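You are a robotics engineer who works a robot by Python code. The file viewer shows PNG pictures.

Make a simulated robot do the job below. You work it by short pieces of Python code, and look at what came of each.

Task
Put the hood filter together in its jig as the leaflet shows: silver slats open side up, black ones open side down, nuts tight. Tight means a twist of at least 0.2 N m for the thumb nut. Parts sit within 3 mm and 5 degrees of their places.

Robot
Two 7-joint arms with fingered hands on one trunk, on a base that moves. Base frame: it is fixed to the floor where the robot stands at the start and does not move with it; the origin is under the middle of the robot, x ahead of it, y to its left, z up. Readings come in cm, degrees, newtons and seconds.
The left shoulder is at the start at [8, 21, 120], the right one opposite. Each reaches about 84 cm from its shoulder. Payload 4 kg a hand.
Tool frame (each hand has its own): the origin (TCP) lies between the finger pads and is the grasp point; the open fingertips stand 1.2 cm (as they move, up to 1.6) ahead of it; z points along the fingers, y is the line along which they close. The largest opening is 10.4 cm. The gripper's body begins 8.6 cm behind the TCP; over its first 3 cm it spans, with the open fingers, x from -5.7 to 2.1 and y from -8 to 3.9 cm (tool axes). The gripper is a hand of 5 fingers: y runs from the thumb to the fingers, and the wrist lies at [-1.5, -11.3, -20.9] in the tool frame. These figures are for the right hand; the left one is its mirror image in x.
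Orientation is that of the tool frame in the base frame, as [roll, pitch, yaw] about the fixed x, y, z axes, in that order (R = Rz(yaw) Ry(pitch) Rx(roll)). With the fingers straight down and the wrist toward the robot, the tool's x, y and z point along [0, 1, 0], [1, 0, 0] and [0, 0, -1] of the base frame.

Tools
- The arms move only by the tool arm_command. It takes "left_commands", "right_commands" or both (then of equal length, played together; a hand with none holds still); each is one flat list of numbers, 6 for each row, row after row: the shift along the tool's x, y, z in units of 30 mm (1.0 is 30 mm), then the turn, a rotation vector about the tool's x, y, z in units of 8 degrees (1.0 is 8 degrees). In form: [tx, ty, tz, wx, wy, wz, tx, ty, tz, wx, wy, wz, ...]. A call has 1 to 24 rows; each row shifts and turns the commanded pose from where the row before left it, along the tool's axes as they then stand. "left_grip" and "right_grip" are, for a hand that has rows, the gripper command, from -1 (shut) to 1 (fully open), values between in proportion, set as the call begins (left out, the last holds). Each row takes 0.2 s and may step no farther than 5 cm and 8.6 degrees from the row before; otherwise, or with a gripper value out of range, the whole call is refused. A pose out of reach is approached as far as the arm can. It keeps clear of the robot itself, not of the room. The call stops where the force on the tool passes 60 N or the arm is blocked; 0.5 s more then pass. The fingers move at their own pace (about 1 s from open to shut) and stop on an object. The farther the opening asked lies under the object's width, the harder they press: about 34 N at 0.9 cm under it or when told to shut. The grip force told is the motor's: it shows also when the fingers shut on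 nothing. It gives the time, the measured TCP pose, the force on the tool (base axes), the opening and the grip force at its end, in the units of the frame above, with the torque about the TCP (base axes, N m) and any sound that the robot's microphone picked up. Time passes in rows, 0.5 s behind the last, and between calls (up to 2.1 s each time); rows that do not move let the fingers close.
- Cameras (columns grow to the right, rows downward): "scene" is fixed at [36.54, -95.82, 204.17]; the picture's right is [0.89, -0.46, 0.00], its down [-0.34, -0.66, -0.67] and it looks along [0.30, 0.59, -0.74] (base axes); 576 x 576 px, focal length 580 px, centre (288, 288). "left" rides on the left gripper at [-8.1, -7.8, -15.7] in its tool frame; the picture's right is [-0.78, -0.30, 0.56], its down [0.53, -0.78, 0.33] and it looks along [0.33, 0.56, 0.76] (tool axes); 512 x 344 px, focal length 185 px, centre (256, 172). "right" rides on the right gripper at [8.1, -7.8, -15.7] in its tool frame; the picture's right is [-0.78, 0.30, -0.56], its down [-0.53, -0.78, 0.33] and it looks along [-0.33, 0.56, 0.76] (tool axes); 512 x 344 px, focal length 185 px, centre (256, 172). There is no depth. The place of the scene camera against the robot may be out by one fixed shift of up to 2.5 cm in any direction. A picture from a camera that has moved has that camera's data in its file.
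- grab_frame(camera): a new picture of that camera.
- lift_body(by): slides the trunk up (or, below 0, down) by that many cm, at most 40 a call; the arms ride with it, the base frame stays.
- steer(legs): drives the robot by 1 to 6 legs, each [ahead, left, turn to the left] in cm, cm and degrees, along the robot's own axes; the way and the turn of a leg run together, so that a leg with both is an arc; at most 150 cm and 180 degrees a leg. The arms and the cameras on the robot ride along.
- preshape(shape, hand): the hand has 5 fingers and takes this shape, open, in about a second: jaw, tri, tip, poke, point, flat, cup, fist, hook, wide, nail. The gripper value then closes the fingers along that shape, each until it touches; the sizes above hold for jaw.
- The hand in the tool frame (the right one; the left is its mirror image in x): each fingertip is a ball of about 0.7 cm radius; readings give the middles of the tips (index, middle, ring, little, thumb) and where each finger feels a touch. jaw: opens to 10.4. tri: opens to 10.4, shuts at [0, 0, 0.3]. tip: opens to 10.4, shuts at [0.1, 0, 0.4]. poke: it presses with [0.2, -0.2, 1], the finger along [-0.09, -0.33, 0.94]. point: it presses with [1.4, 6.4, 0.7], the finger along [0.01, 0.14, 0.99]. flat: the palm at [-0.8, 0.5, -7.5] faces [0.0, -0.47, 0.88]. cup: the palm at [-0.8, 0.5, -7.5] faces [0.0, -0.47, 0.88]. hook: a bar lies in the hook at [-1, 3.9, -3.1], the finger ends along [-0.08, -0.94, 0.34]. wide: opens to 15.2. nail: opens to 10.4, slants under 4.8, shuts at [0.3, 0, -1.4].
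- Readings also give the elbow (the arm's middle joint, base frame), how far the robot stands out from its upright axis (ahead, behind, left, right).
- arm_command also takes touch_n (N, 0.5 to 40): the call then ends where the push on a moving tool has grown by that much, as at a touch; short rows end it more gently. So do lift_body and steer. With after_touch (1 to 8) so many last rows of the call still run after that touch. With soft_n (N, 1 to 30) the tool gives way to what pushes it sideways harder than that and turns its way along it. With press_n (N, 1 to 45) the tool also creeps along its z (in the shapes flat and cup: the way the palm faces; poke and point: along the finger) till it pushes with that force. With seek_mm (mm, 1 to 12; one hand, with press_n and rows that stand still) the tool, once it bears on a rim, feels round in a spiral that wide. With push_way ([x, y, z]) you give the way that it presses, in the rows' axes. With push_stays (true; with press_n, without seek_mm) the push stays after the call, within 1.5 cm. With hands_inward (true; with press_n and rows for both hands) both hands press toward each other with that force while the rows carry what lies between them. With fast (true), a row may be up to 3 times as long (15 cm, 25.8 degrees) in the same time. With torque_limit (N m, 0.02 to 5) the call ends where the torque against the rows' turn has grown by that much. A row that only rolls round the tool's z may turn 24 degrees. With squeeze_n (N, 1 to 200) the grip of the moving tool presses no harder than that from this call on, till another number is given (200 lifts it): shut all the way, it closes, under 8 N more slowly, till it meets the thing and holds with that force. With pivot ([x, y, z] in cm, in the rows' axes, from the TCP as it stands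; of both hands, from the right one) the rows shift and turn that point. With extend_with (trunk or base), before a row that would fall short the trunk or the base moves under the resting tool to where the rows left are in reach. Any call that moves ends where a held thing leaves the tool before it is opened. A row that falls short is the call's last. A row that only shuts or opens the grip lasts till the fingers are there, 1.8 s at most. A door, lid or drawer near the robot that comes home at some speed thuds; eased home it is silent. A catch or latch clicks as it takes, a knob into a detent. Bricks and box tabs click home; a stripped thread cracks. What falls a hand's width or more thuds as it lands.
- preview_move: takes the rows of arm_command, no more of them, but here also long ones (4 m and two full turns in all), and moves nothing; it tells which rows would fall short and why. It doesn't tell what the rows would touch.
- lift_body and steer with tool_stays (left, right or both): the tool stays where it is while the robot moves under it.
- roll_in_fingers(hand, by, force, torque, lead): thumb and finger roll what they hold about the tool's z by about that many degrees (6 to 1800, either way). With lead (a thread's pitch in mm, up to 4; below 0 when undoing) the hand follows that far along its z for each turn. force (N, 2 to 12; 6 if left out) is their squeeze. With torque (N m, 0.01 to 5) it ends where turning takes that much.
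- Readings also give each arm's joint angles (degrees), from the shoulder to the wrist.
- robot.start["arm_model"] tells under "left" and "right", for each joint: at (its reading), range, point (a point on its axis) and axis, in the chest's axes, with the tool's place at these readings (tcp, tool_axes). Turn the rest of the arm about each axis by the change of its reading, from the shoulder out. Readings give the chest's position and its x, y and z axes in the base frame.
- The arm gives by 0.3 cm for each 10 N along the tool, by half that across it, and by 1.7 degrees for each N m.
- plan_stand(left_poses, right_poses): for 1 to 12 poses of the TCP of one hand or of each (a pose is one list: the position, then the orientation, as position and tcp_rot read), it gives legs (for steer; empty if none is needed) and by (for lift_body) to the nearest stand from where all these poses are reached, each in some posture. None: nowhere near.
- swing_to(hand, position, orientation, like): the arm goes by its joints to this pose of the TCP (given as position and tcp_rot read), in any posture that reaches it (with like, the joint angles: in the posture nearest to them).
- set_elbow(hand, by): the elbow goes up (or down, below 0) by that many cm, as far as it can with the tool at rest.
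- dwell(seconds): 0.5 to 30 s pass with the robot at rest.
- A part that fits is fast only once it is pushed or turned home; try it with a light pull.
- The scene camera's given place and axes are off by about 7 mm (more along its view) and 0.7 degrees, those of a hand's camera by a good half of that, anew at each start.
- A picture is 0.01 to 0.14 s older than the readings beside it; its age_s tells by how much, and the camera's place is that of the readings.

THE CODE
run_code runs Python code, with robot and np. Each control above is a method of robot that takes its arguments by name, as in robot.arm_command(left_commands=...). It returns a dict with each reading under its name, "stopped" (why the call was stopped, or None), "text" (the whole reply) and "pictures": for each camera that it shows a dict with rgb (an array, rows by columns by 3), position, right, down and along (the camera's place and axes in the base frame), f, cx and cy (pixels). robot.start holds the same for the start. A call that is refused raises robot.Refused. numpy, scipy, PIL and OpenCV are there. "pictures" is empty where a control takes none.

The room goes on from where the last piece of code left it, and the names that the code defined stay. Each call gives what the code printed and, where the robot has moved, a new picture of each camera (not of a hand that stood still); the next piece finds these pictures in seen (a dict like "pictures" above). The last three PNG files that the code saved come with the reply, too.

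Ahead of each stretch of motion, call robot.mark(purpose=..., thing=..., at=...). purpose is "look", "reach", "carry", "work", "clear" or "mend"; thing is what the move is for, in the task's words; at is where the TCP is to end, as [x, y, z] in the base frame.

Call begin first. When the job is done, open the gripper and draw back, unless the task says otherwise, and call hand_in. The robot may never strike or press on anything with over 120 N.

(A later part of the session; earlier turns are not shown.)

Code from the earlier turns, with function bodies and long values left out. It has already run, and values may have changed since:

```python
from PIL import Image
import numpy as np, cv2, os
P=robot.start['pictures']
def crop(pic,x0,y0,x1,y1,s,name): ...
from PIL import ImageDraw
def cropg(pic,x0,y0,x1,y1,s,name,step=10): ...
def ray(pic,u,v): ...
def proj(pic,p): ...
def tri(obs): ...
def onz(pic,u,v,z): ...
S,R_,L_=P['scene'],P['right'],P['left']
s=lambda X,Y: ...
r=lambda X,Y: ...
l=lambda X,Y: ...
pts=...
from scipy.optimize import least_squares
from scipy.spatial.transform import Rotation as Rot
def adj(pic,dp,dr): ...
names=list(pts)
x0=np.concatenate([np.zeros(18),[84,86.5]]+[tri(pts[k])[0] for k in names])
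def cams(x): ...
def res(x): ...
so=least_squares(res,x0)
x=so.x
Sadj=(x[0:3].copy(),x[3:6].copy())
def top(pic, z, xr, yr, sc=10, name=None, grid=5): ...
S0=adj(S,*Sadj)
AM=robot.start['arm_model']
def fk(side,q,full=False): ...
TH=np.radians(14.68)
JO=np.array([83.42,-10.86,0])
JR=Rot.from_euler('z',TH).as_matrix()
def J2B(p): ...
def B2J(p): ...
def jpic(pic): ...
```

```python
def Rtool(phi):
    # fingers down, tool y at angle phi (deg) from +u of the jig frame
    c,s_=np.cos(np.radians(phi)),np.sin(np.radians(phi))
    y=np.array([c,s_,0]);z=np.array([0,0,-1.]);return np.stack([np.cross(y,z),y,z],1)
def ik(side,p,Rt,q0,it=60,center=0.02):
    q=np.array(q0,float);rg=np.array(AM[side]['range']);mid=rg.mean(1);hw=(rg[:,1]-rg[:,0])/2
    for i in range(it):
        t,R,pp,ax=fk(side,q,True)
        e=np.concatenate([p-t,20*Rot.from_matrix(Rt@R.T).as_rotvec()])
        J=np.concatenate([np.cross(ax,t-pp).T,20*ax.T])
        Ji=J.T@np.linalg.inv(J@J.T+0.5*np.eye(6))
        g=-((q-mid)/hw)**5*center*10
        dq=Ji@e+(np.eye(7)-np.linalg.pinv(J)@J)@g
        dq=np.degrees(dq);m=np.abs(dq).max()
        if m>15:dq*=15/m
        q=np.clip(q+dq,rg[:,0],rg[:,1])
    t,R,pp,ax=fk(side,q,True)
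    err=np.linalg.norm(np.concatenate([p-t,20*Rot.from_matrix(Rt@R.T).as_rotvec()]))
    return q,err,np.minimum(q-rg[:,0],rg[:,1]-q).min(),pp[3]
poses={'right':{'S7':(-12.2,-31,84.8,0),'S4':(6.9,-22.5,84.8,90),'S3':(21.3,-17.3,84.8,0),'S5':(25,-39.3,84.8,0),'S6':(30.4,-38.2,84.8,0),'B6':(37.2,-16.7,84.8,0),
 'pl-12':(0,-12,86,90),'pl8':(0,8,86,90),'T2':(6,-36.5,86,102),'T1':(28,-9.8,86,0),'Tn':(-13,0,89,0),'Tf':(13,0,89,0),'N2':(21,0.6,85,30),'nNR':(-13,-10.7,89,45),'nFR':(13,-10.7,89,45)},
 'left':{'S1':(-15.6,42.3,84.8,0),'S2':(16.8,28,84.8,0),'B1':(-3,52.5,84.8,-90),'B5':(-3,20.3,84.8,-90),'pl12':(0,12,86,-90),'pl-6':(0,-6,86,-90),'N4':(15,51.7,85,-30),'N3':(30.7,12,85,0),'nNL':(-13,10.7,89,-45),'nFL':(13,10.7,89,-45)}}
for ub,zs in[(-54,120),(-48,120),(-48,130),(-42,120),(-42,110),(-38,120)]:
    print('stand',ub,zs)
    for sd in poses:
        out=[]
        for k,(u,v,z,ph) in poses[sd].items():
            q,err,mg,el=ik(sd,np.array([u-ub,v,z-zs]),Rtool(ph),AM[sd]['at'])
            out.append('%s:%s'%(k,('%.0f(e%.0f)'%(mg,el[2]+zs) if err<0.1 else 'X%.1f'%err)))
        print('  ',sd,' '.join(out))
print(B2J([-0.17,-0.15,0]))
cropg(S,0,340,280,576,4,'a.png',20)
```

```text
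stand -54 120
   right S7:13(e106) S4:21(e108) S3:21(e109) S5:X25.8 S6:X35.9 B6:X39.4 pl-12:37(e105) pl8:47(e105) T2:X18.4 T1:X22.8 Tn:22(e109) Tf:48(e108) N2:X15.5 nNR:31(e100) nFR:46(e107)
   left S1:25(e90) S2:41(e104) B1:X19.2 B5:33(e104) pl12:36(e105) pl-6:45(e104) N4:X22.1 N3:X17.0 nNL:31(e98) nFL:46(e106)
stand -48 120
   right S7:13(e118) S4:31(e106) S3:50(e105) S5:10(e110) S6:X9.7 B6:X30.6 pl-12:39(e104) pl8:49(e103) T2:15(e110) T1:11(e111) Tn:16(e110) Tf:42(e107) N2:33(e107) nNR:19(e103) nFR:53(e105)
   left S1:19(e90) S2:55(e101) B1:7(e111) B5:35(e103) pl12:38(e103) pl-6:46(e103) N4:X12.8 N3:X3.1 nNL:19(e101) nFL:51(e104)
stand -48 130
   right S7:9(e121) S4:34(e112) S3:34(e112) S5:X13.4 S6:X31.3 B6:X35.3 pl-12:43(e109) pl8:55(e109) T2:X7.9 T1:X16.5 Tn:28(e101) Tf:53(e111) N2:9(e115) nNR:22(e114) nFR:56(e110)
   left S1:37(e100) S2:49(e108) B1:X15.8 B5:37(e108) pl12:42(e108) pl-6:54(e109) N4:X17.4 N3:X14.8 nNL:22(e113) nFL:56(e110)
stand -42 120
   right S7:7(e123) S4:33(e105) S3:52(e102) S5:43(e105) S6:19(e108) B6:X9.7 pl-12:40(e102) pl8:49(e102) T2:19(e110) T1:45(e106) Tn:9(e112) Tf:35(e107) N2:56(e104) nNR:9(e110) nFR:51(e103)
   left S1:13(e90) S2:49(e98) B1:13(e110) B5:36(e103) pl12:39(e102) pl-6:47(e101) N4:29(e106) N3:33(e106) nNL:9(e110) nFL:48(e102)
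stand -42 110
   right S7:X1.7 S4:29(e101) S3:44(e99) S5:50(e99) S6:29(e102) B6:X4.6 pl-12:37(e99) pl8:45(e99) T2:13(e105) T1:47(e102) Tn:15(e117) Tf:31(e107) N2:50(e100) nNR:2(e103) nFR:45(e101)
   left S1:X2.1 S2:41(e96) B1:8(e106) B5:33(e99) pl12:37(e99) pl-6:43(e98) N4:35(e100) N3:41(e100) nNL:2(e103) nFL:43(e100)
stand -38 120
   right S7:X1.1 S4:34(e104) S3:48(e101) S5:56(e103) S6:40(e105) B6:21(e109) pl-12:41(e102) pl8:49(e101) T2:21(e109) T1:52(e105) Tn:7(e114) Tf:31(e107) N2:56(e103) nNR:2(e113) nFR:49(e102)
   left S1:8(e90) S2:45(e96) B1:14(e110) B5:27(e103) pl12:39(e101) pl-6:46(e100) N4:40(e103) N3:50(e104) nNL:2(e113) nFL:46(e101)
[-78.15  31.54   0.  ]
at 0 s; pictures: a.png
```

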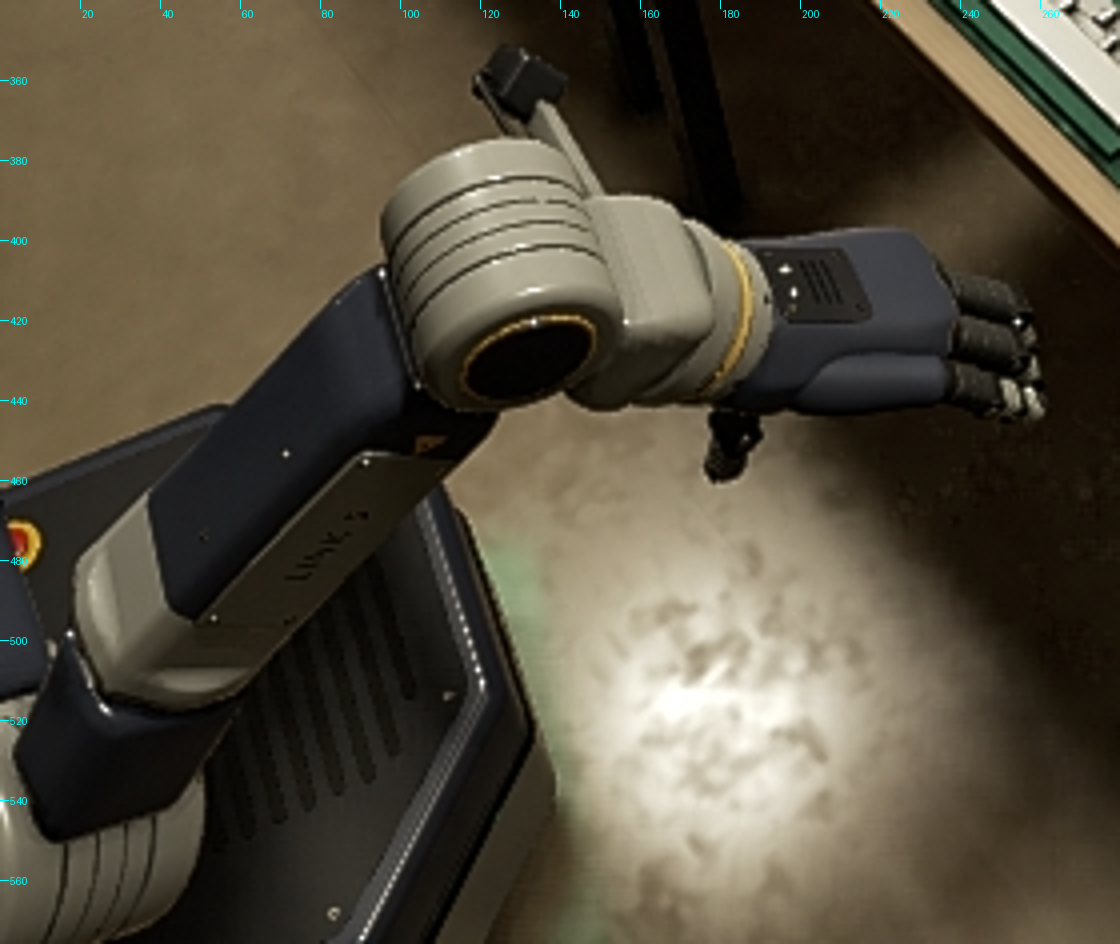

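```python
ST={'r':robot.start}
LOG=[]
def upd(r):
    ST['r']=r;LOG.append(r);return r
def pose(side,r=None):
    r=r or ST['r']
    return B2J(r[side+'_position']),JR.T@Rot.from_euler('xyz',r[side+'_tcp_rot'],degrees=True).as_matrix()
def drive_to(u,v,h=0,**kw):
    x,y,hd=ST['r']['robot x, y, heading']
    d=J2B([u,v,0])[:2]-[x,y];c,s_=np.cos(np.radians(hd)),np.sin(np.radians(hd))
    d=np.array([c*d[0]+s_*d[1],-s_*d[0]+c*d[1]]);dt=np.degrees(TH)+h-hd;th=np.radians(dt)
    if abs(th)>1e-4:
        M=np.array([[np.sin(th),-(1-np.cos(th))],[1-np.cos(th),np.sin(th)]])/th;d=np.linalg.solve(M,d)
    print('leg',d,dt)
    return upd(robot.steer(legs=[[float(d[0]),float(d[1]),float(dt)]],**kw))
robot.mark(purpose='reach',thing='silver slats',at=[float(a) for a in J2B([-0.4,-47.7,115.6])])
r=drive_to(-48,0)
print(r['text']);print(r['pictures'].keys())
print(B2J(r['robot x, y, heading'][:2]+[0]),pose('right'),pose('left'))
```

```text
leg [ 34.   -27.54] 14.58
t: 3.1
left_position: [74.43, 15.43, 115.07]
left_tcp_rot: [-179.8, 0.0, 104.3]
left_wrist_force: [-0.5, -0.3, -0.6]
left_wrist_torque: [0.03, 0.0, 0.0]
left_grip_width: 10.37
left_gripper_force: 0.1
left_shape: jaw
left_fingertips: [[-0.53, 5.84, 0.35], [1.1, 5.9, 0.47], [2.78, 5.94, 0.05], [4.31, 5.69, -1.85], [0.04, -5.88, 0.18]]
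left_joint angles: [52.4, 77.0, -36.6, 108.0, 61.9, -115.3, 29.7]
left_elbow: [49.47, 25.94, 111.89]
right_position: [94.7, -57.96, 115.33]
right_tcp_rot: [-179.8, -0.1, 104.1]
right_wrist_force: [1.0, -0.1, 0.0]
right_wrist_torque: [-0.02, 0.02, 0.01]
right_grip_width: 10.34
right_gripper_force: 0.0
right_shape: jaw
right_fingertips: [[0.61, 5.73, 0.33], [-1.08, 5.95, 0.34], [-2.8, 5.92, 0.01], [-4.34, 5.67, -1.92], [-0.01, -5.91, 0.23]]
right_joint angles: [75.7, 85.1, -46.0, 80.9, 76.5, -95.2, -1.9]
right_elbow: [62.52, -68.27, 116.11]
trunk travel left (down, up): [-57.5, 26.5]
robot x, y, heading: [36.82, -22.98, 14.0]
stands out: [55.2, 27.0, 52.1, 55.9]
chest position: [37.17, -23.32, 119.89]
chest axes: [[0.9693, 0.246, -0.0029], [-0.246, 0.9693, 0.001], [0.0031, -0.0003, 1.0]]
dict_keys([])
[-48.15   0.09   0.  ] (array([ -1.02, -48.42, 115.33]), array([[ 0.01,  1.  , -0.  ],
       [ 1.  , -0.01,  0.  ],
       [ 0.  , -0.  , -1.  ]])) (array([ -2.03,  27.71, 115.07]), array([[ 0.01,  1.  , -0.  ],
       [ 1.  , -0.01,  0.  ],
       [ 0.  , -0.  , -1.  ]]))
at 3 s; pictures: scene, right, left
```

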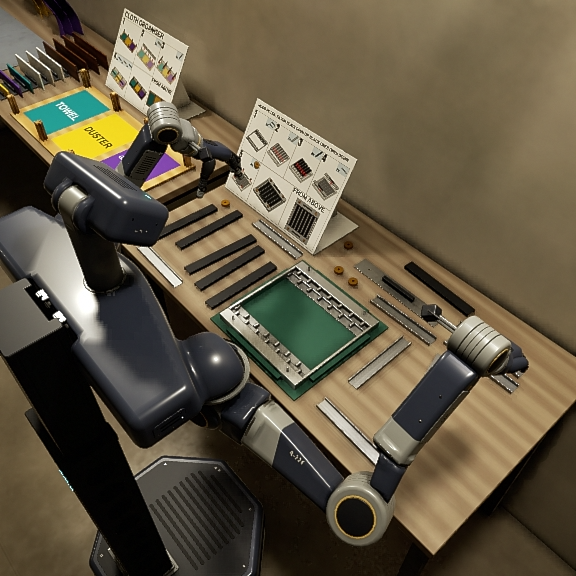

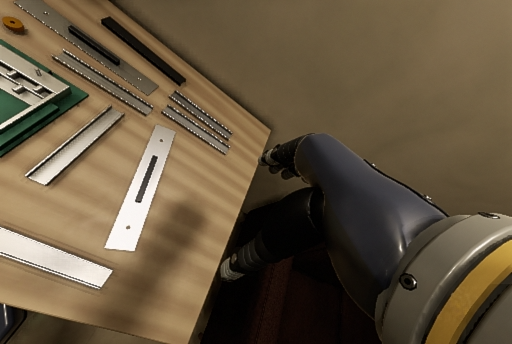

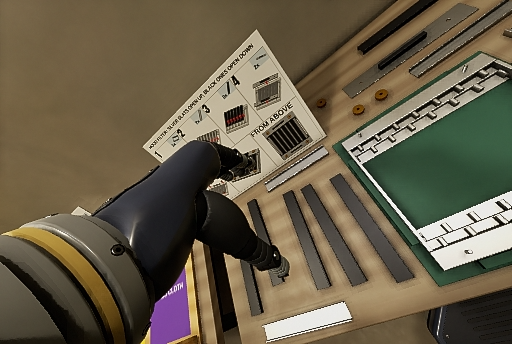

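```python
V={}
V['R0']=P['right'];V['L0']=P['left'];V['S0']=P['scene'];V['R1']=seen['right'];V['L1']=seen['left'];V['S1']=seen['scene']
cropg(V['L1'],325,45,512,295,5,'a.png')
cropg(V['R1'],0,0,240,300,4,'b.png')
cropg(V['L1'],220,20,340,180,7,'c.png')
for k in('R1','L1'):print({a:b for a,b in V[k].items() if a!='rgb'})
```

```text
{'position': array([ 85.15, -51.95, 131.07]), 'right': array([ 0.48, -0.68,  0.55]), 'down': array([-0.62, -0.71, -0.33]), 'along': array([ 0.62, -0.18, -0.76]), 'f': 185.3, 'cx': 256.0, 'cy': 172.0, 'age_s': 0.028}
{'position': array([ 68.9 ,   5.7 , 130.61]), 'right': array([-0.1 , -0.83, -0.56]), 'down': array([-0.89,  0.33, -0.33]), 'along': array([ 0.45,  0.46, -0.76]), 'f': 185.3, 'cx': 256.0, 'cy': 172.0, 'age_s': 0.048}
at 3 s; pictures: a.png, b.png, c.png
```

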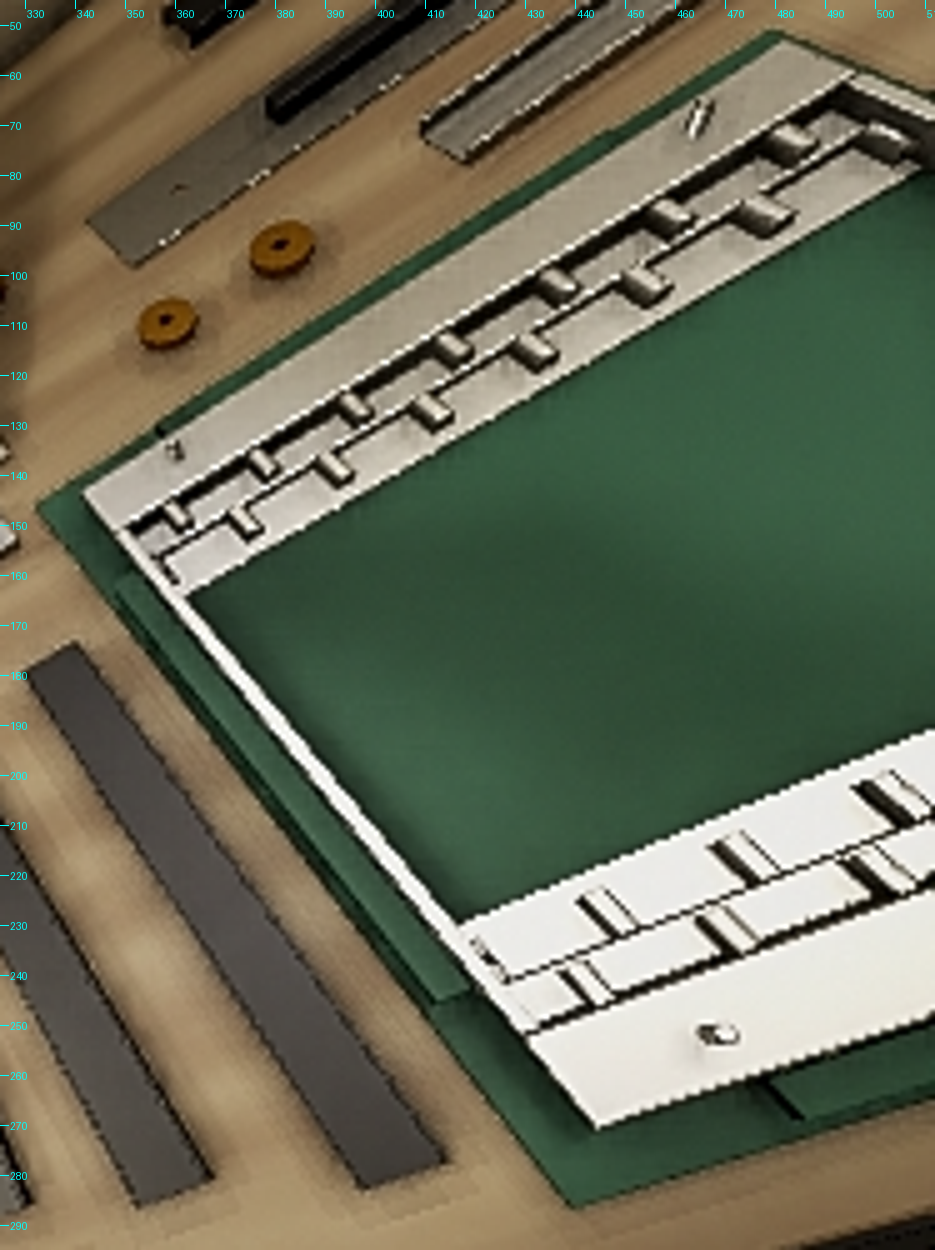

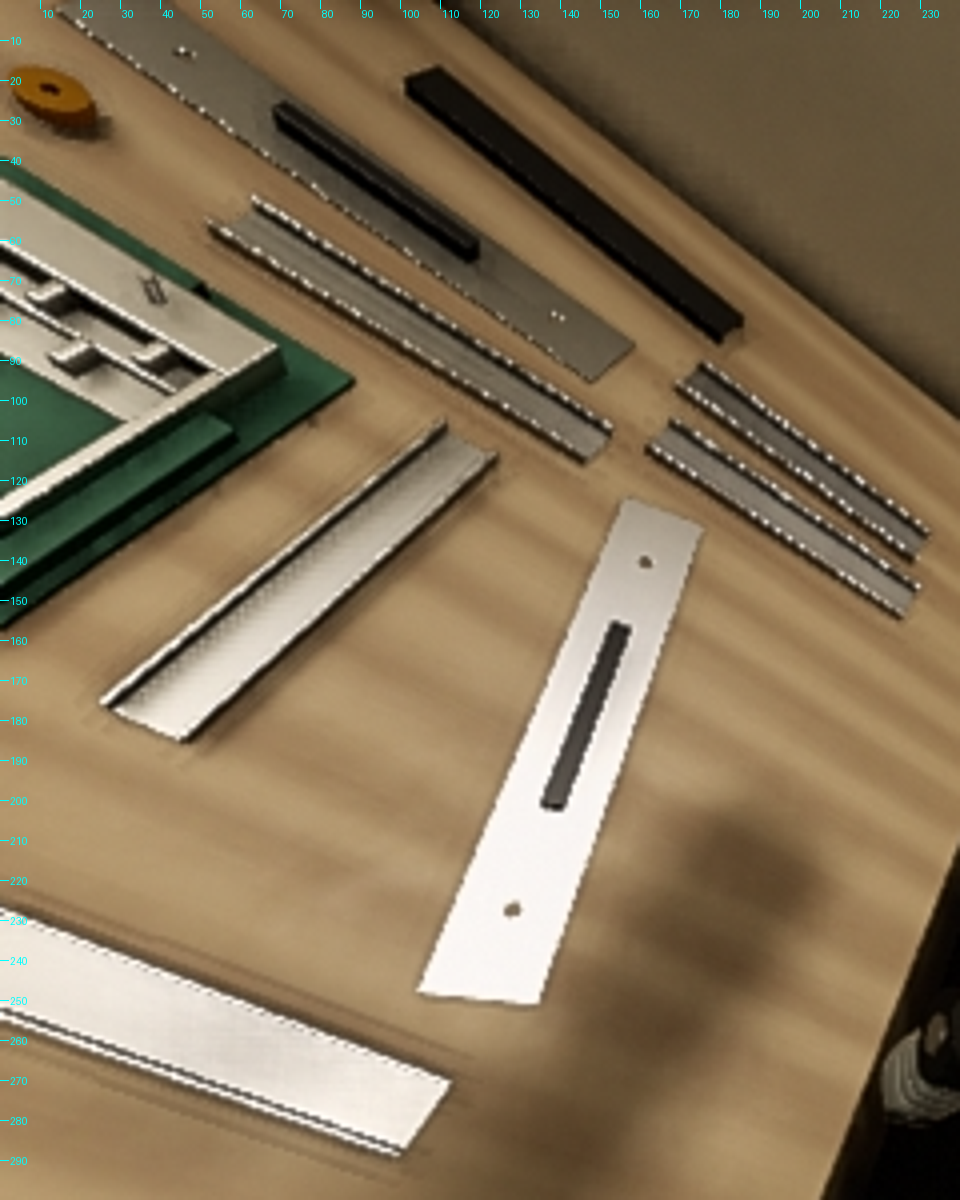

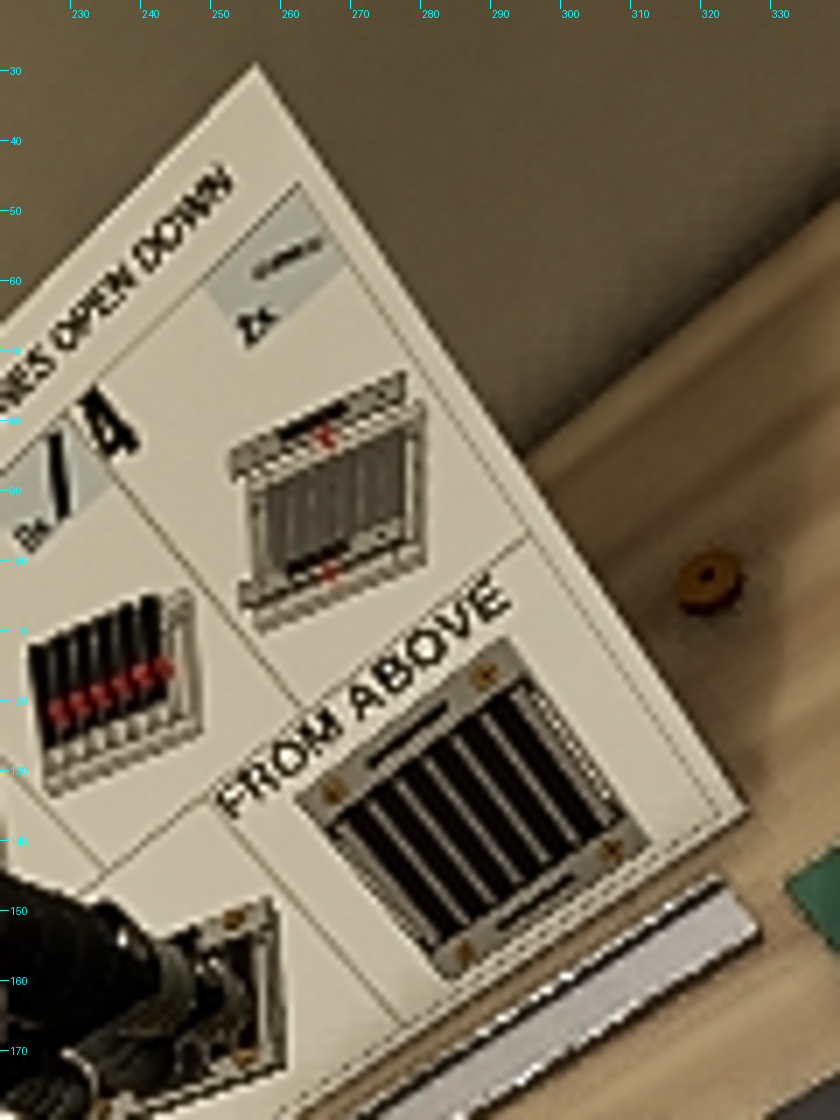

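```python
OBS=[]  # (view, name, u, v)
def addobs(view,org,sc,d):
    global OBS
    for k,(X,Y) in d.items():
        OBS=[o for o in OBS if not(o[0]==view and o[1]==k)]
        OBS.append((view,k,org[0]+X/sc,org[1]+Y/sc))
addobs('S0',(200,250),6,{'fNL':(118,379),'fNR':(570,810),'fFL':(613,66),'fFR':(1075,430),'jNL':(61,411),'jNR':(566,903),'jFL':(617,58),'jFR':(1130,465),'sNL':(198,398),'n1':(833,116),'n2':(918,186),'sNR':(524,706),'sFL':(654,102)})
addobs('R0',(0,0),6,{'fNL':(17,176),'fNR':(1003,631),'fFR':(1168,255),'jNR':(1024,714),'jFR':(1195,285),'sNL':(201,197)})
addobs('L0',(290,0),6,{'fNL':(648,559),'fFL':(135,370),'jNL':(655,657),'jFL':(97,420),'sNL':(709,434),'n1':(168,241),'n2':(246,155)})
addobs('L1',(325,45),5,{'fFL':(82,493),'fFR':(786,38),'fNL':(597,1131),'jFL':(35,507),'jFR':(777,29),'jNL':(574,1209),'n1':(166,320),'n2':(281,245),'t1FL':(86,222),'t1NL':(133,268),'t1hL':(180,188),'sNL':(729,1034)})
addobs('R1',(0,0),4,{'fFR':(279,345),'jFR':(355,379),'n2':(49,89),'t2FL':(628,496),'t2FR':(704,526),'t2NL':(417,992),'t2NR':(541,1005),'t2hF':(645,562),'t2hN':(513,909),'t1FR':(635,344),'t1NR':(591,381),'t1hL':(183,52),'t1hR':(558,316)})
addobs('S0',(340,240),6,{'t1FL':(153,112),'t1NL':(82,160),'t1FR':(630,467),'t1NR':(562,522),'t1hL':(175,177),'t1hR':(523,436),'t2FL':(583,679),'t2FR':(689,734),'t2hF':(597,770)})
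addobs('R0',(150,0),7,{'t2FL':(597,456),'t2FR':(670,488),'t2NL':(649,911),'t2NR':(732,927),'t2hN':(684,846),'t2hF':(648,520)})
def camframe(pic): return np.stack([pic['right'],pic['down'],pic['along']],1)
CAL={'S':np.concatenate([JR.T@Sadj[0],JR.T@Sadj[1]]),'R':np.zeros(6),'L':np.zeros(6)}
def cal(pic,c,vp=None,par=None):
    # jig-frame picture with the mount correction (camera axes) and an optional own pose correction (jig axes)
    q=jpic(pic);par=CAL[c] if par is None else par
    if c=='S': q=adj(q,par[:3],par[3:6])
    else:
        C=camframe(q);q=adj(q,C@par[:3],C@par[3:6])
    if vp is not None:q=adj(q,vp[:3],vp[3:6])
    return q
VP={}
ZG={'f':0,'j':1,'t':2,'s':3,'n':4}
def bundle(verbose=True):
    global LM,ZZ
    vs=sorted({o[0] for o in OBS if o[0][0]!='S'});ns=sorted({o[1] for o in OBS})
    x0=[CAL['S'],CAL['R'],CAL['L'],[87,84.7,84.6,88.5,85.6],np.zeros(6*len(vs))]
    for n in ns:
        o=[o for o in OBS if o[1]==n][0]
        x0.append(onz(cal(V[o[0]],o[0][0]),o[2],o[3],[87,84.7,84.6,88.5,85.6,85][ZG.get(n[0],5)]))
    x0=np.concatenate(x0);k0=23+6*len(vs)
    idx={v:[i for i,o in enumerate(OBS) if o[0]==v] for v in {o[0] for o in OBS}}
    li=np.array([ns.index(o[1]) for o in OBS]);uv=np.array([o[2:] for o in OBS])
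    def res(x,raw=False):
        par={'S':x[0:6],'R':x[6:12],'L':x[12:18]};Pn=x[k0:].reshape(-1,3);e=np.zeros_like(uv)
        for v,ii in idx.items():
            vp=None if v[0]=='S' else x[23+6*vs.index(v):29+6*vs.index(v)]
            e[ii]=proj(cal(V[v],v[0],vp,par[v[0]]),Pn[li[ii]])-uv[ii]
        if raw:return e
        o=[e.ravel()/0.35,x[0:3]/1.5,x[3:6]/0.5,x[6:18]/0.25,(x[23:k0].reshape(-1,6)/[.08,.08,.08,.1,.1,.1]).ravel()]
        o.append([(Pn[i,2]-x[18+ZG[n[0]]])/0.02 for i,n in enumerate(ns) if n[0] in ZG])
        return np.concatenate(o)
    so=least_squares(res,x0,loss='soft_l1',f_scale=1.5);x=so.x
    CAL['S'],CAL['R'],CAL['L']=x[0:6].copy(),x[6:12].copy(),x[12:18].copy();ZZ=x[18:23]
    for i,v in enumerate(vs):VP[v]=x[23+6*i:29+6*i].copy()
    LM={n:x[k0+3*i:k0+3*i+3] for i,n in enumerate(ns)}
    if verbose:
        sd=np.sqrt(np.diag(np.linalg.inv(so.jac.T@so.jac)))
        print('cost',so.cost,'z',ZZ,sd[18:23]);print(CAL,sd[6:18]);print(VP)
        for n in ns:print(n,LM[n],end='; ')
        e=res(x,True);print('\nrms',e.std(),[(o[:2],ee) for o,ee in zip(OBS,e) if np.abs(ee).max()>0.9])
def CV(v): return cal(V[v],v[0],VP.get(v))
bundle()
top(CV('L1'),85.3,(-17,17),(-16,18),30,'a.png',grid=2)
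top(CV('R1'),84.9,(-18,42),(-52,0),20,'b.png',grid=2)
```

```text
cost 36.49994910211533 z [87.41 85.2  85.13 88.93 86.09] [0.3  0.31 0.32 0.3  0.32]
{'S': array([ 1.24,  1.56, -0.79,  0.25, -0.32,  0.32]), 'R': array([-0.05,  0.13,  0.37,  0.01, -0.55,  0.04]), 'L': array([-0.24,  0.02, -0.31,  0.11, -0.07,  0.17])} [0.22 0.23 0.29 0.16 0.19 0.15 0.24 0.2  0.27 0.15 0.18 0.17]
{'L0': array([ 0.03, -0.01,  0.  , -0.01, -0.  ,  0.01]), 'L1': array([-0.04,  0.01,  0.03,  0.03, -0.01, -0.04]), 'R0': array([-0.02,  0.01,  0.01,  0.12, -0.01, -0.02]), 'R1': array([ 0.02, -0.02, -0.04, -0.05,  0.  ,  0.03])}
fFL [14.02 14.89 87.42]; fFR [ 14.05 -14.26  87.41]; fNL [-14.82  15.02  87.41]; fNR [-14.84 -14.15  87.41]; jFL [16.08 16.81 85.2 ]; jFR [ 15.87 -16.14  85.2 ]; jNL [-16.8  16.9  85.2]; jNR [-16.82 -16.08  85.2 ]; n1 [20.51  6.66 86.09]; n2 [20.27  0.93 86.09]; sFL [12.89 10.92 88.93]; sNL [-13.61  10.93  88.93]; sNR [-13.64 -10.06  88.93]; t1FL [29.95  5.41 85.13]; t1FR [ 29.54 -23.8   85.13]; t1NL [25.22  5.53 85.12]; t1NR [ 24.87 -23.73  85.13]; t1hL [27.68  1.41 85.13]; t1hR [ 27.56 -19.65  85.13]; t2FL [ 18.99 -29.72  85.13]; t2FR [ 20.14 -34.27  85.13]; t2NL [ -9.16 -37.12  85.13]; t2NR [ -7.87 -41.9   85.13]; t2hF [ 15.78 -32.93  85.13]; t2hN [ -4.57 -38.38  85.13]; 
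rms 0.2598037803796543 [(('R0', 'fFR'), array([ 0.11, -1.03])), (('R0', 't2hF'), array([-1.15,  0.59]))]
at 3 s; pictures: a.png, b.png
```

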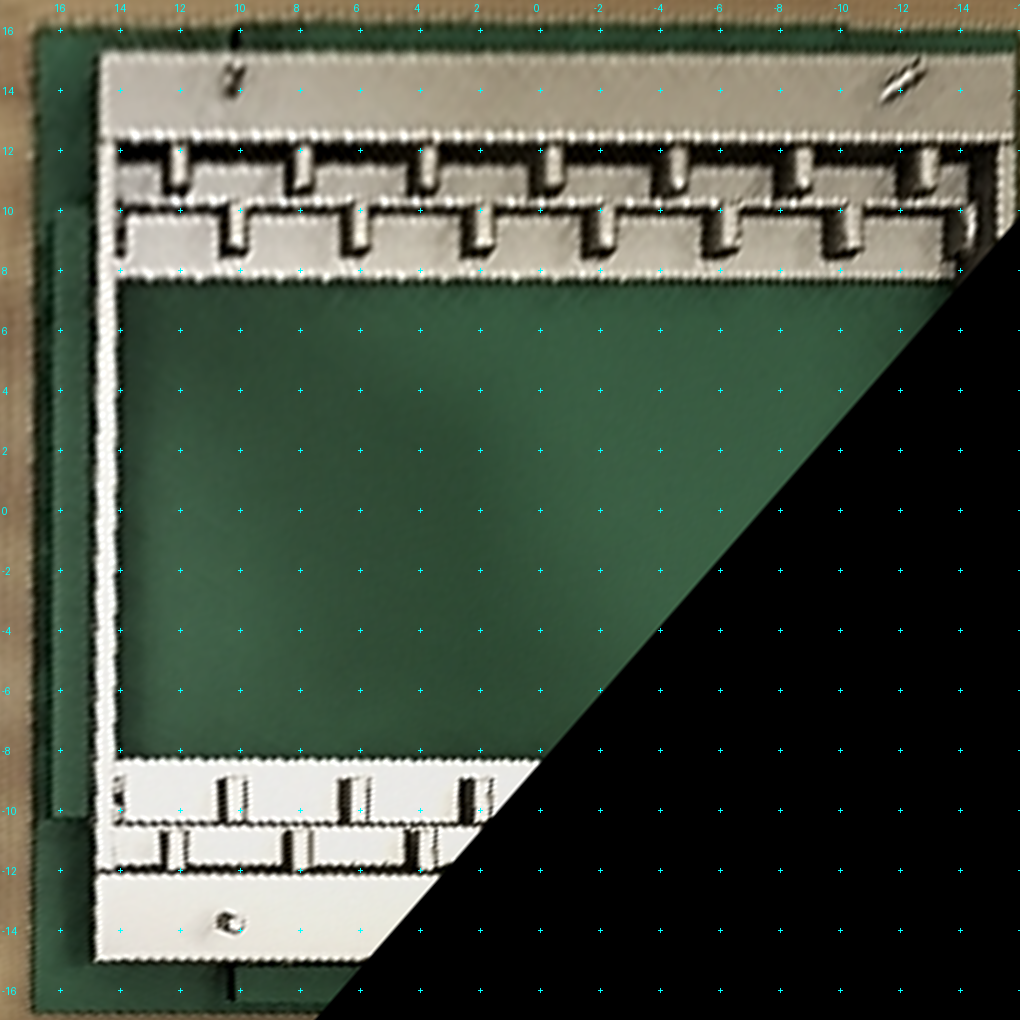

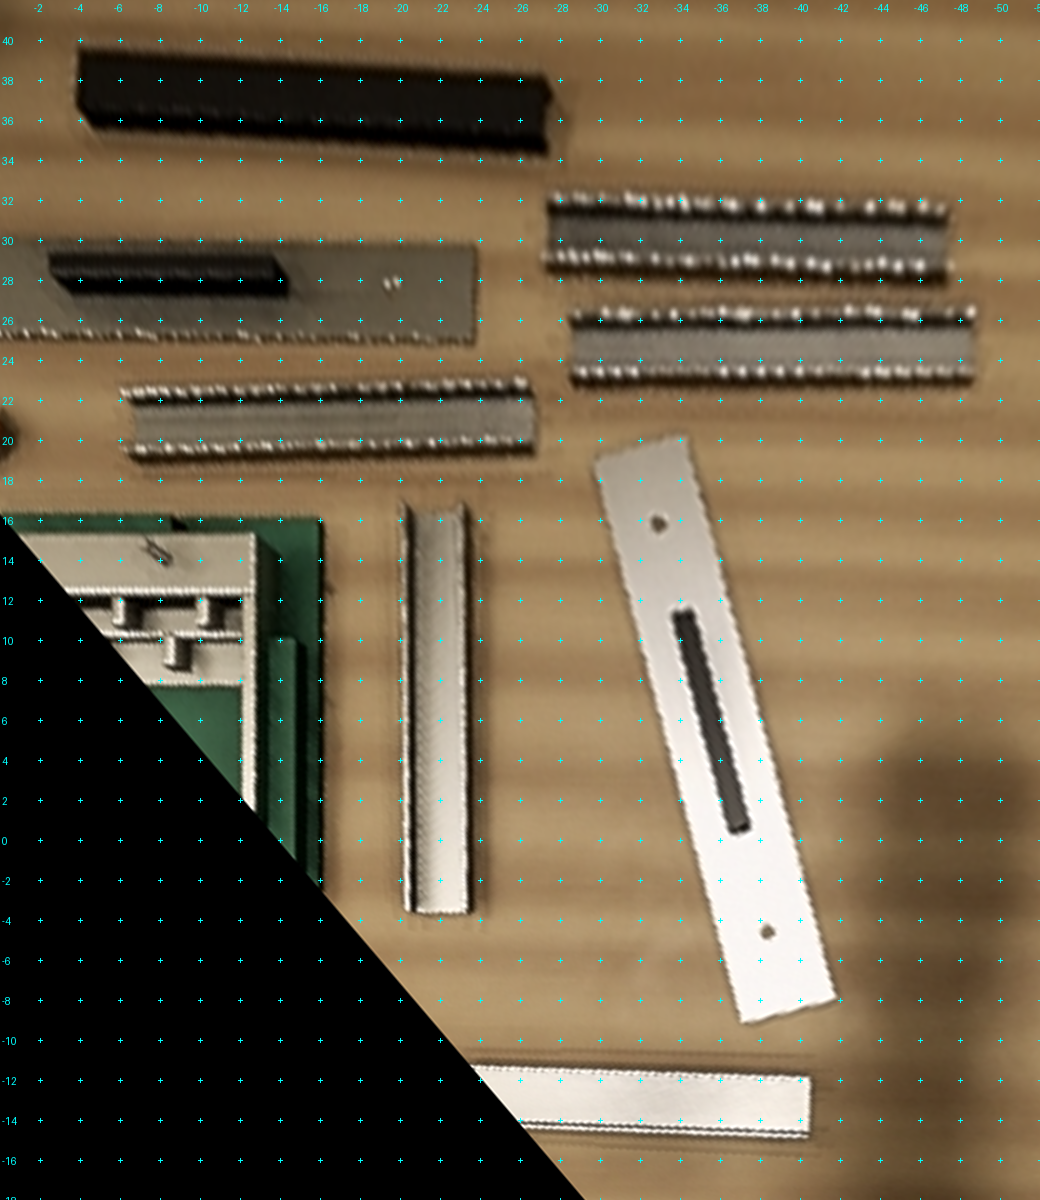

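```python
from scipy.spatial.transform import Slerp
def curve(p0,R0,wps,blend=4.0):
    Ps=[np.array(p0,float)]+[np.array(w[0],float) for w in wps];Rs=[R0]+[w[1] for w in wps]
    n=len(wps);sl=Slerp(np.arange(n+1),Rot.from_matrix(Rs))
    L=[np.linalg.norm(Ps[i+1]-Ps[i]) for i in range(n)]
    t=np.linspace(0,n,200*n+1)
    Pp=np.stack([np.interp(t,np.arange(n+1),[p[k] for p in Ps]) for k in range(3)],1)
    for i in range(1,n):
        b=min(blend,0.5*L[i-1],0.5*L[i])
        if b<1e-3:continue
        a0,a1=b/L[i-1],b/L[i];A=Ps[i]+(Ps[i-1]-Ps[i])*a0;B=Ps[i]+(Ps[i+1]-Ps[i])*a1
        m=(t>=i-a0)&(t<=i+a1);tt=t[m];s_=np.where(tt<i,0.5*(tt-(i-a0))/a0,0.5+0.5*(tt-i)/a1)[:,None]
        Pp[m]=(1-s_)**2*A+2*s_*(1-s_)*Ps[i]+s_**2*B
    return Pp,sl(t)
def plan(side,wps,v=4.0,w=8.0,blend=4.0,n=None,start=None,ease=(2,2)):
    p0,R0=start or pose(side)
    Pp,Rs=curve(p0,R0,wps,blend)
    c=np.maximum(np.linalg.norm(np.diff(Pp,axis=0),axis=1)/v,np.degrees((Rs[:-1].inv()*Rs[1:]).magnitude())/w)+1e-9
    C=np.concatenate([[0],np.cumsum(c)])
    def prof(N):
        k=np.arange(N);return np.minimum(1,np.minimum((k+1)/(ease[0]+0.5),(N-k)/(ease[1]+0.5)))
    N=1
    while prof(N).sum()<C[-1]:N+=1
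    if n:N=max(N,n)
    f=np.cumsum(prof(N));f=f/f[-1]*C[-1];ti=np.arange(len(C));tt=np.interp(f,C,ti)
    Pk=np.stack([np.interp(tt,ti,Pp[:,k]) for k in range(3)],1);Rk=Slerp(ti,Rs)(np.clip(tt,0,ti[-1])).as_matrix()
    rows=[];p,R=p0,R0
    for a,b in zip(Pk,Rk):
        rows.append(list(R.T@(a-p)/3)+list(np.degrees(Rot.from_matrix(R.T@b).as_rotvec())/8));p,R=a,b
    return np.array(rows)
def flat(rows): return [float(a) for a in np.asarray(rows).ravel()]
def ang(R):
    phi=np.degrees(np.arctan2(R[1,1],R[0,1]));e=np.degrees(Rot.from_matrix(Rtool(phi).T@R).as_rotvec());return np.array([phi,e[0],e[1]])
def show(side,r=None,tips=False):
    r=r or ST['r'];p,R=pose(side,r)
    print(side,'t',r['t'],'p',p,'phi,tilt',ang(R),'F',np.array(r[side+'_wrist_force'])@JR,'T',np.array(r[side+'_wrist_torque'])@JR,'w',r[side+'_grip_width'],'gf',r[side+'_gripper_force'],'stop:',r['stopped'])
    print('   q',r[side+'_joint angles'],'elbow',B2J(r[side+'_elbow']),'chest',B2J(r['chest position']))
    if tips:print('   tips',r[side+'_fingertips'])
    ex={k:v for k,v in r.items() if k not in robot.start and k!='pictures'}
    if ex:print('   ',ex)
def run(side,rows,grip=None,**kw):
    rows=np.asarray(rows,float).reshape(-1,6)
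    for i in range(0,len(rows),24):
        a={side+'_commands':flat(rows[i:i+24])}
        if grip is not None:a[side+'_grip']=float(grip)
        r=upd(robot.arm_command(**a,**kw))
        if r['stopped']:break
    return r
def prev(side,rows):
    rows=np.asarray(rows)
    r=robot.preview_move(**{side+'_commands':flat(rows)});return r['text']
def G(w): return 2*w/10.4-1
def mark(purpose,thing,at): robot.mark(purpose=purpose,thing=thing,at=[round(float(a),1) for a in J2B(at)])
rows=plan('right',[([6.4,-21.9,93],Rtool(90))])
print(len(rows));print(prev('right',rows))
```

```text
13
every row is in reach
right fingertips at the last pose, as now bent (base frame): [[92.8, -24.9, 92.9], [94.4, -24.3, 92.8], [96.1, -23.9, 93.2], [97.6, -23.7, 95.1], [96.4, -36.0, 93.0]]
at 3 s; pictures: scene
```

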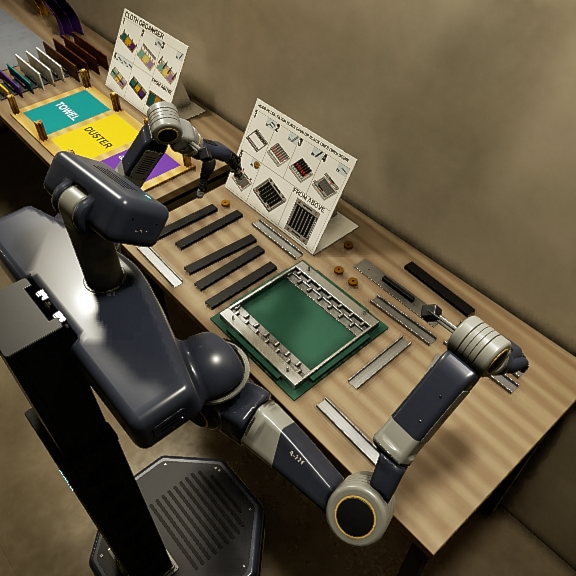

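```python
mark('reach','silver slat',[6.4,-21.9,91])
r=upd(robot.preshape(shape='tri',hand='right'))
r=run('right',plan('right',[([6.4,-21.9,91],Rtool(90))]),grip=G(4.4))
show('right',tips=True);print(r['text'])
V['R2']=r['pictures']['right']
cropg(V['R2'],0,0,512,344,2.6,'a.png',20)
```

```text
right t 7.1 p [  6.48 -21.68  90.74] phi,tilt [90.42 -0.2   0.1 ] F [0.88 0.18 0.1 ] T [0.   0.01 0.  ] w 4.39 gf 0.2 stop: None
   q [39.3, 64.2, -61.3, 58.8, 89.6, -91.0, -77.8] elbow [-21.2  -39.37 106.06] chest [-47.92   0.02 120.13]
   tips [[0.88, 2.89, 0.36], [-0.9, 2.9, 0.51], [-2.58, -0.73, -5.49], [-3.63, -0.74, -6.21], [0.0, -3.03, 0.28]]
    {"right joints allow a turn about the tool's z of": [240.0, -90.0]}
t: 7.1
left_position: [74.24, 15.56, 115.0]
left_tcp_rot: [-179.8, 0.0, 104.3]
left_wrist_force: [0.3, 0.0, -0.6]
left_wrist_torque: [-0.02, 0.02, -0.02]
left_grip_width: 10.37
left_gripper_force: 0.0
left_shape: jaw
left_fingertips: [[-0.53, 5.84, 0.35], [1.1, 5.9, 0.47], [2.78, 5.94, 0.05], [4.31, 5.69, -1.85], [0.04, -5.88, 0.18]]
left_joint angles: [52.6, 76.8, -36.6, 108.3, 61.9, -115.3, 29.7]
left_elbow: [49.36, 26.0, 111.74]
right_position: [95.18, -30.19, 90.74]
right_tcp_rot: [179.8, -0.1, -164.9]
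right_wrist_force: [0.8, 0.4, 0.1]
right_wrist_torque: [0.0, 0.01, 0.0]
right_grip_width: 4.39
right_gripper_force: 0.2
right_shape: tri
right_fingertips: [[0.88, 2.89, 0.36], [-0.9, 2.9, 0.51], [-2.58, -0.73, -5.49], [-3.63, -0.74, -6.21], [0.0, -3.03, 0.28]]
right_joint angles: [39.3, 64.2, -61.3, 58.8, 89.6, -91.0, -77.8]
right_elbow: [72.89, -54.32, 106.06]
right joints allow a turn about the tool's z of: [240.0, -90.0]
trunk travel left (down, up): [-57.5, 26.5]
robot x, y, heading: [36.82, -22.99, 14.0]
stands out: [61.1, 27.0, 52.3, 46.6]
chest position: [37.06, -22.98, 120.13]
chest axes: [[0.9693, 0.2459, -0.0027], [-0.246, 0.9693, -0.0001], [0.0026, 0.0008, 1.0]]
Traceback (most recent call last):
  File "code11", line 6, in <module>
    V['R2']=r['pictures']['right']
            ~~~~~~~~~~~~~^^^^^^^^^
KeyError: 'right'
at 7 s; pictures: scene, right
```

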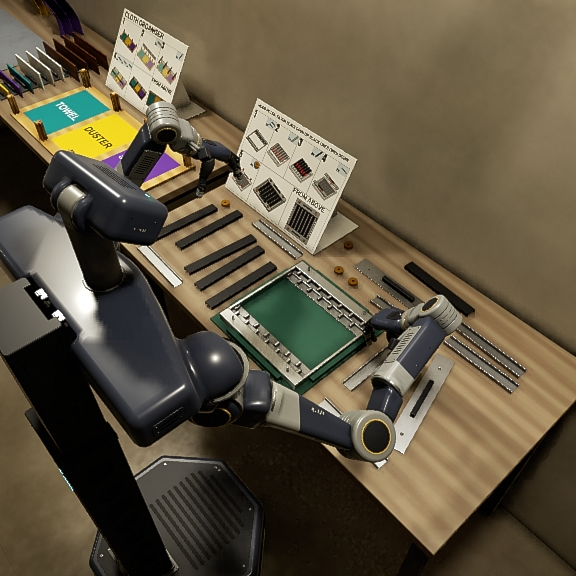

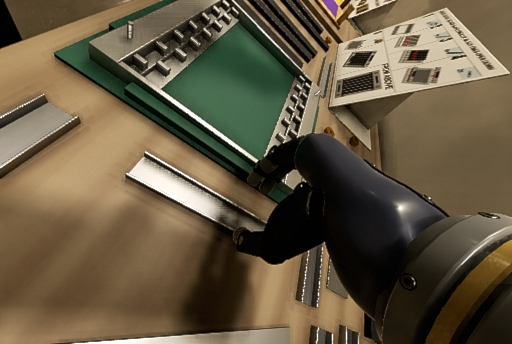

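```python
def snap(side,name):
    r=robot.grab_frame(camera=side);V[name]=dict(r['pictures'][side]);V[name]['r']=r if side+'_position' in r else ST['r'];return V[name]
r=robot.grab_frame(camera='right');print(r.keys());print(r['text'][:400])
snap('right','R2')
print(V['R2']['position'],seen['right']['position'])
cropg(V['R2'],0,0,200,140,7,'a.png')
cropg(V['R2'],110,130,330,280,6,'b.png')
cropg(V['R2'],190,0,380,210,6,'c.png')
```

```text
dict_keys(['stopped', 'text', 'taken', 'pictures'])
taken
[ 89.34 -39.83 106.39] [ 89.3  -39.82 106.36]
at 7 s; pictures: a.png, b.png, c.png
```

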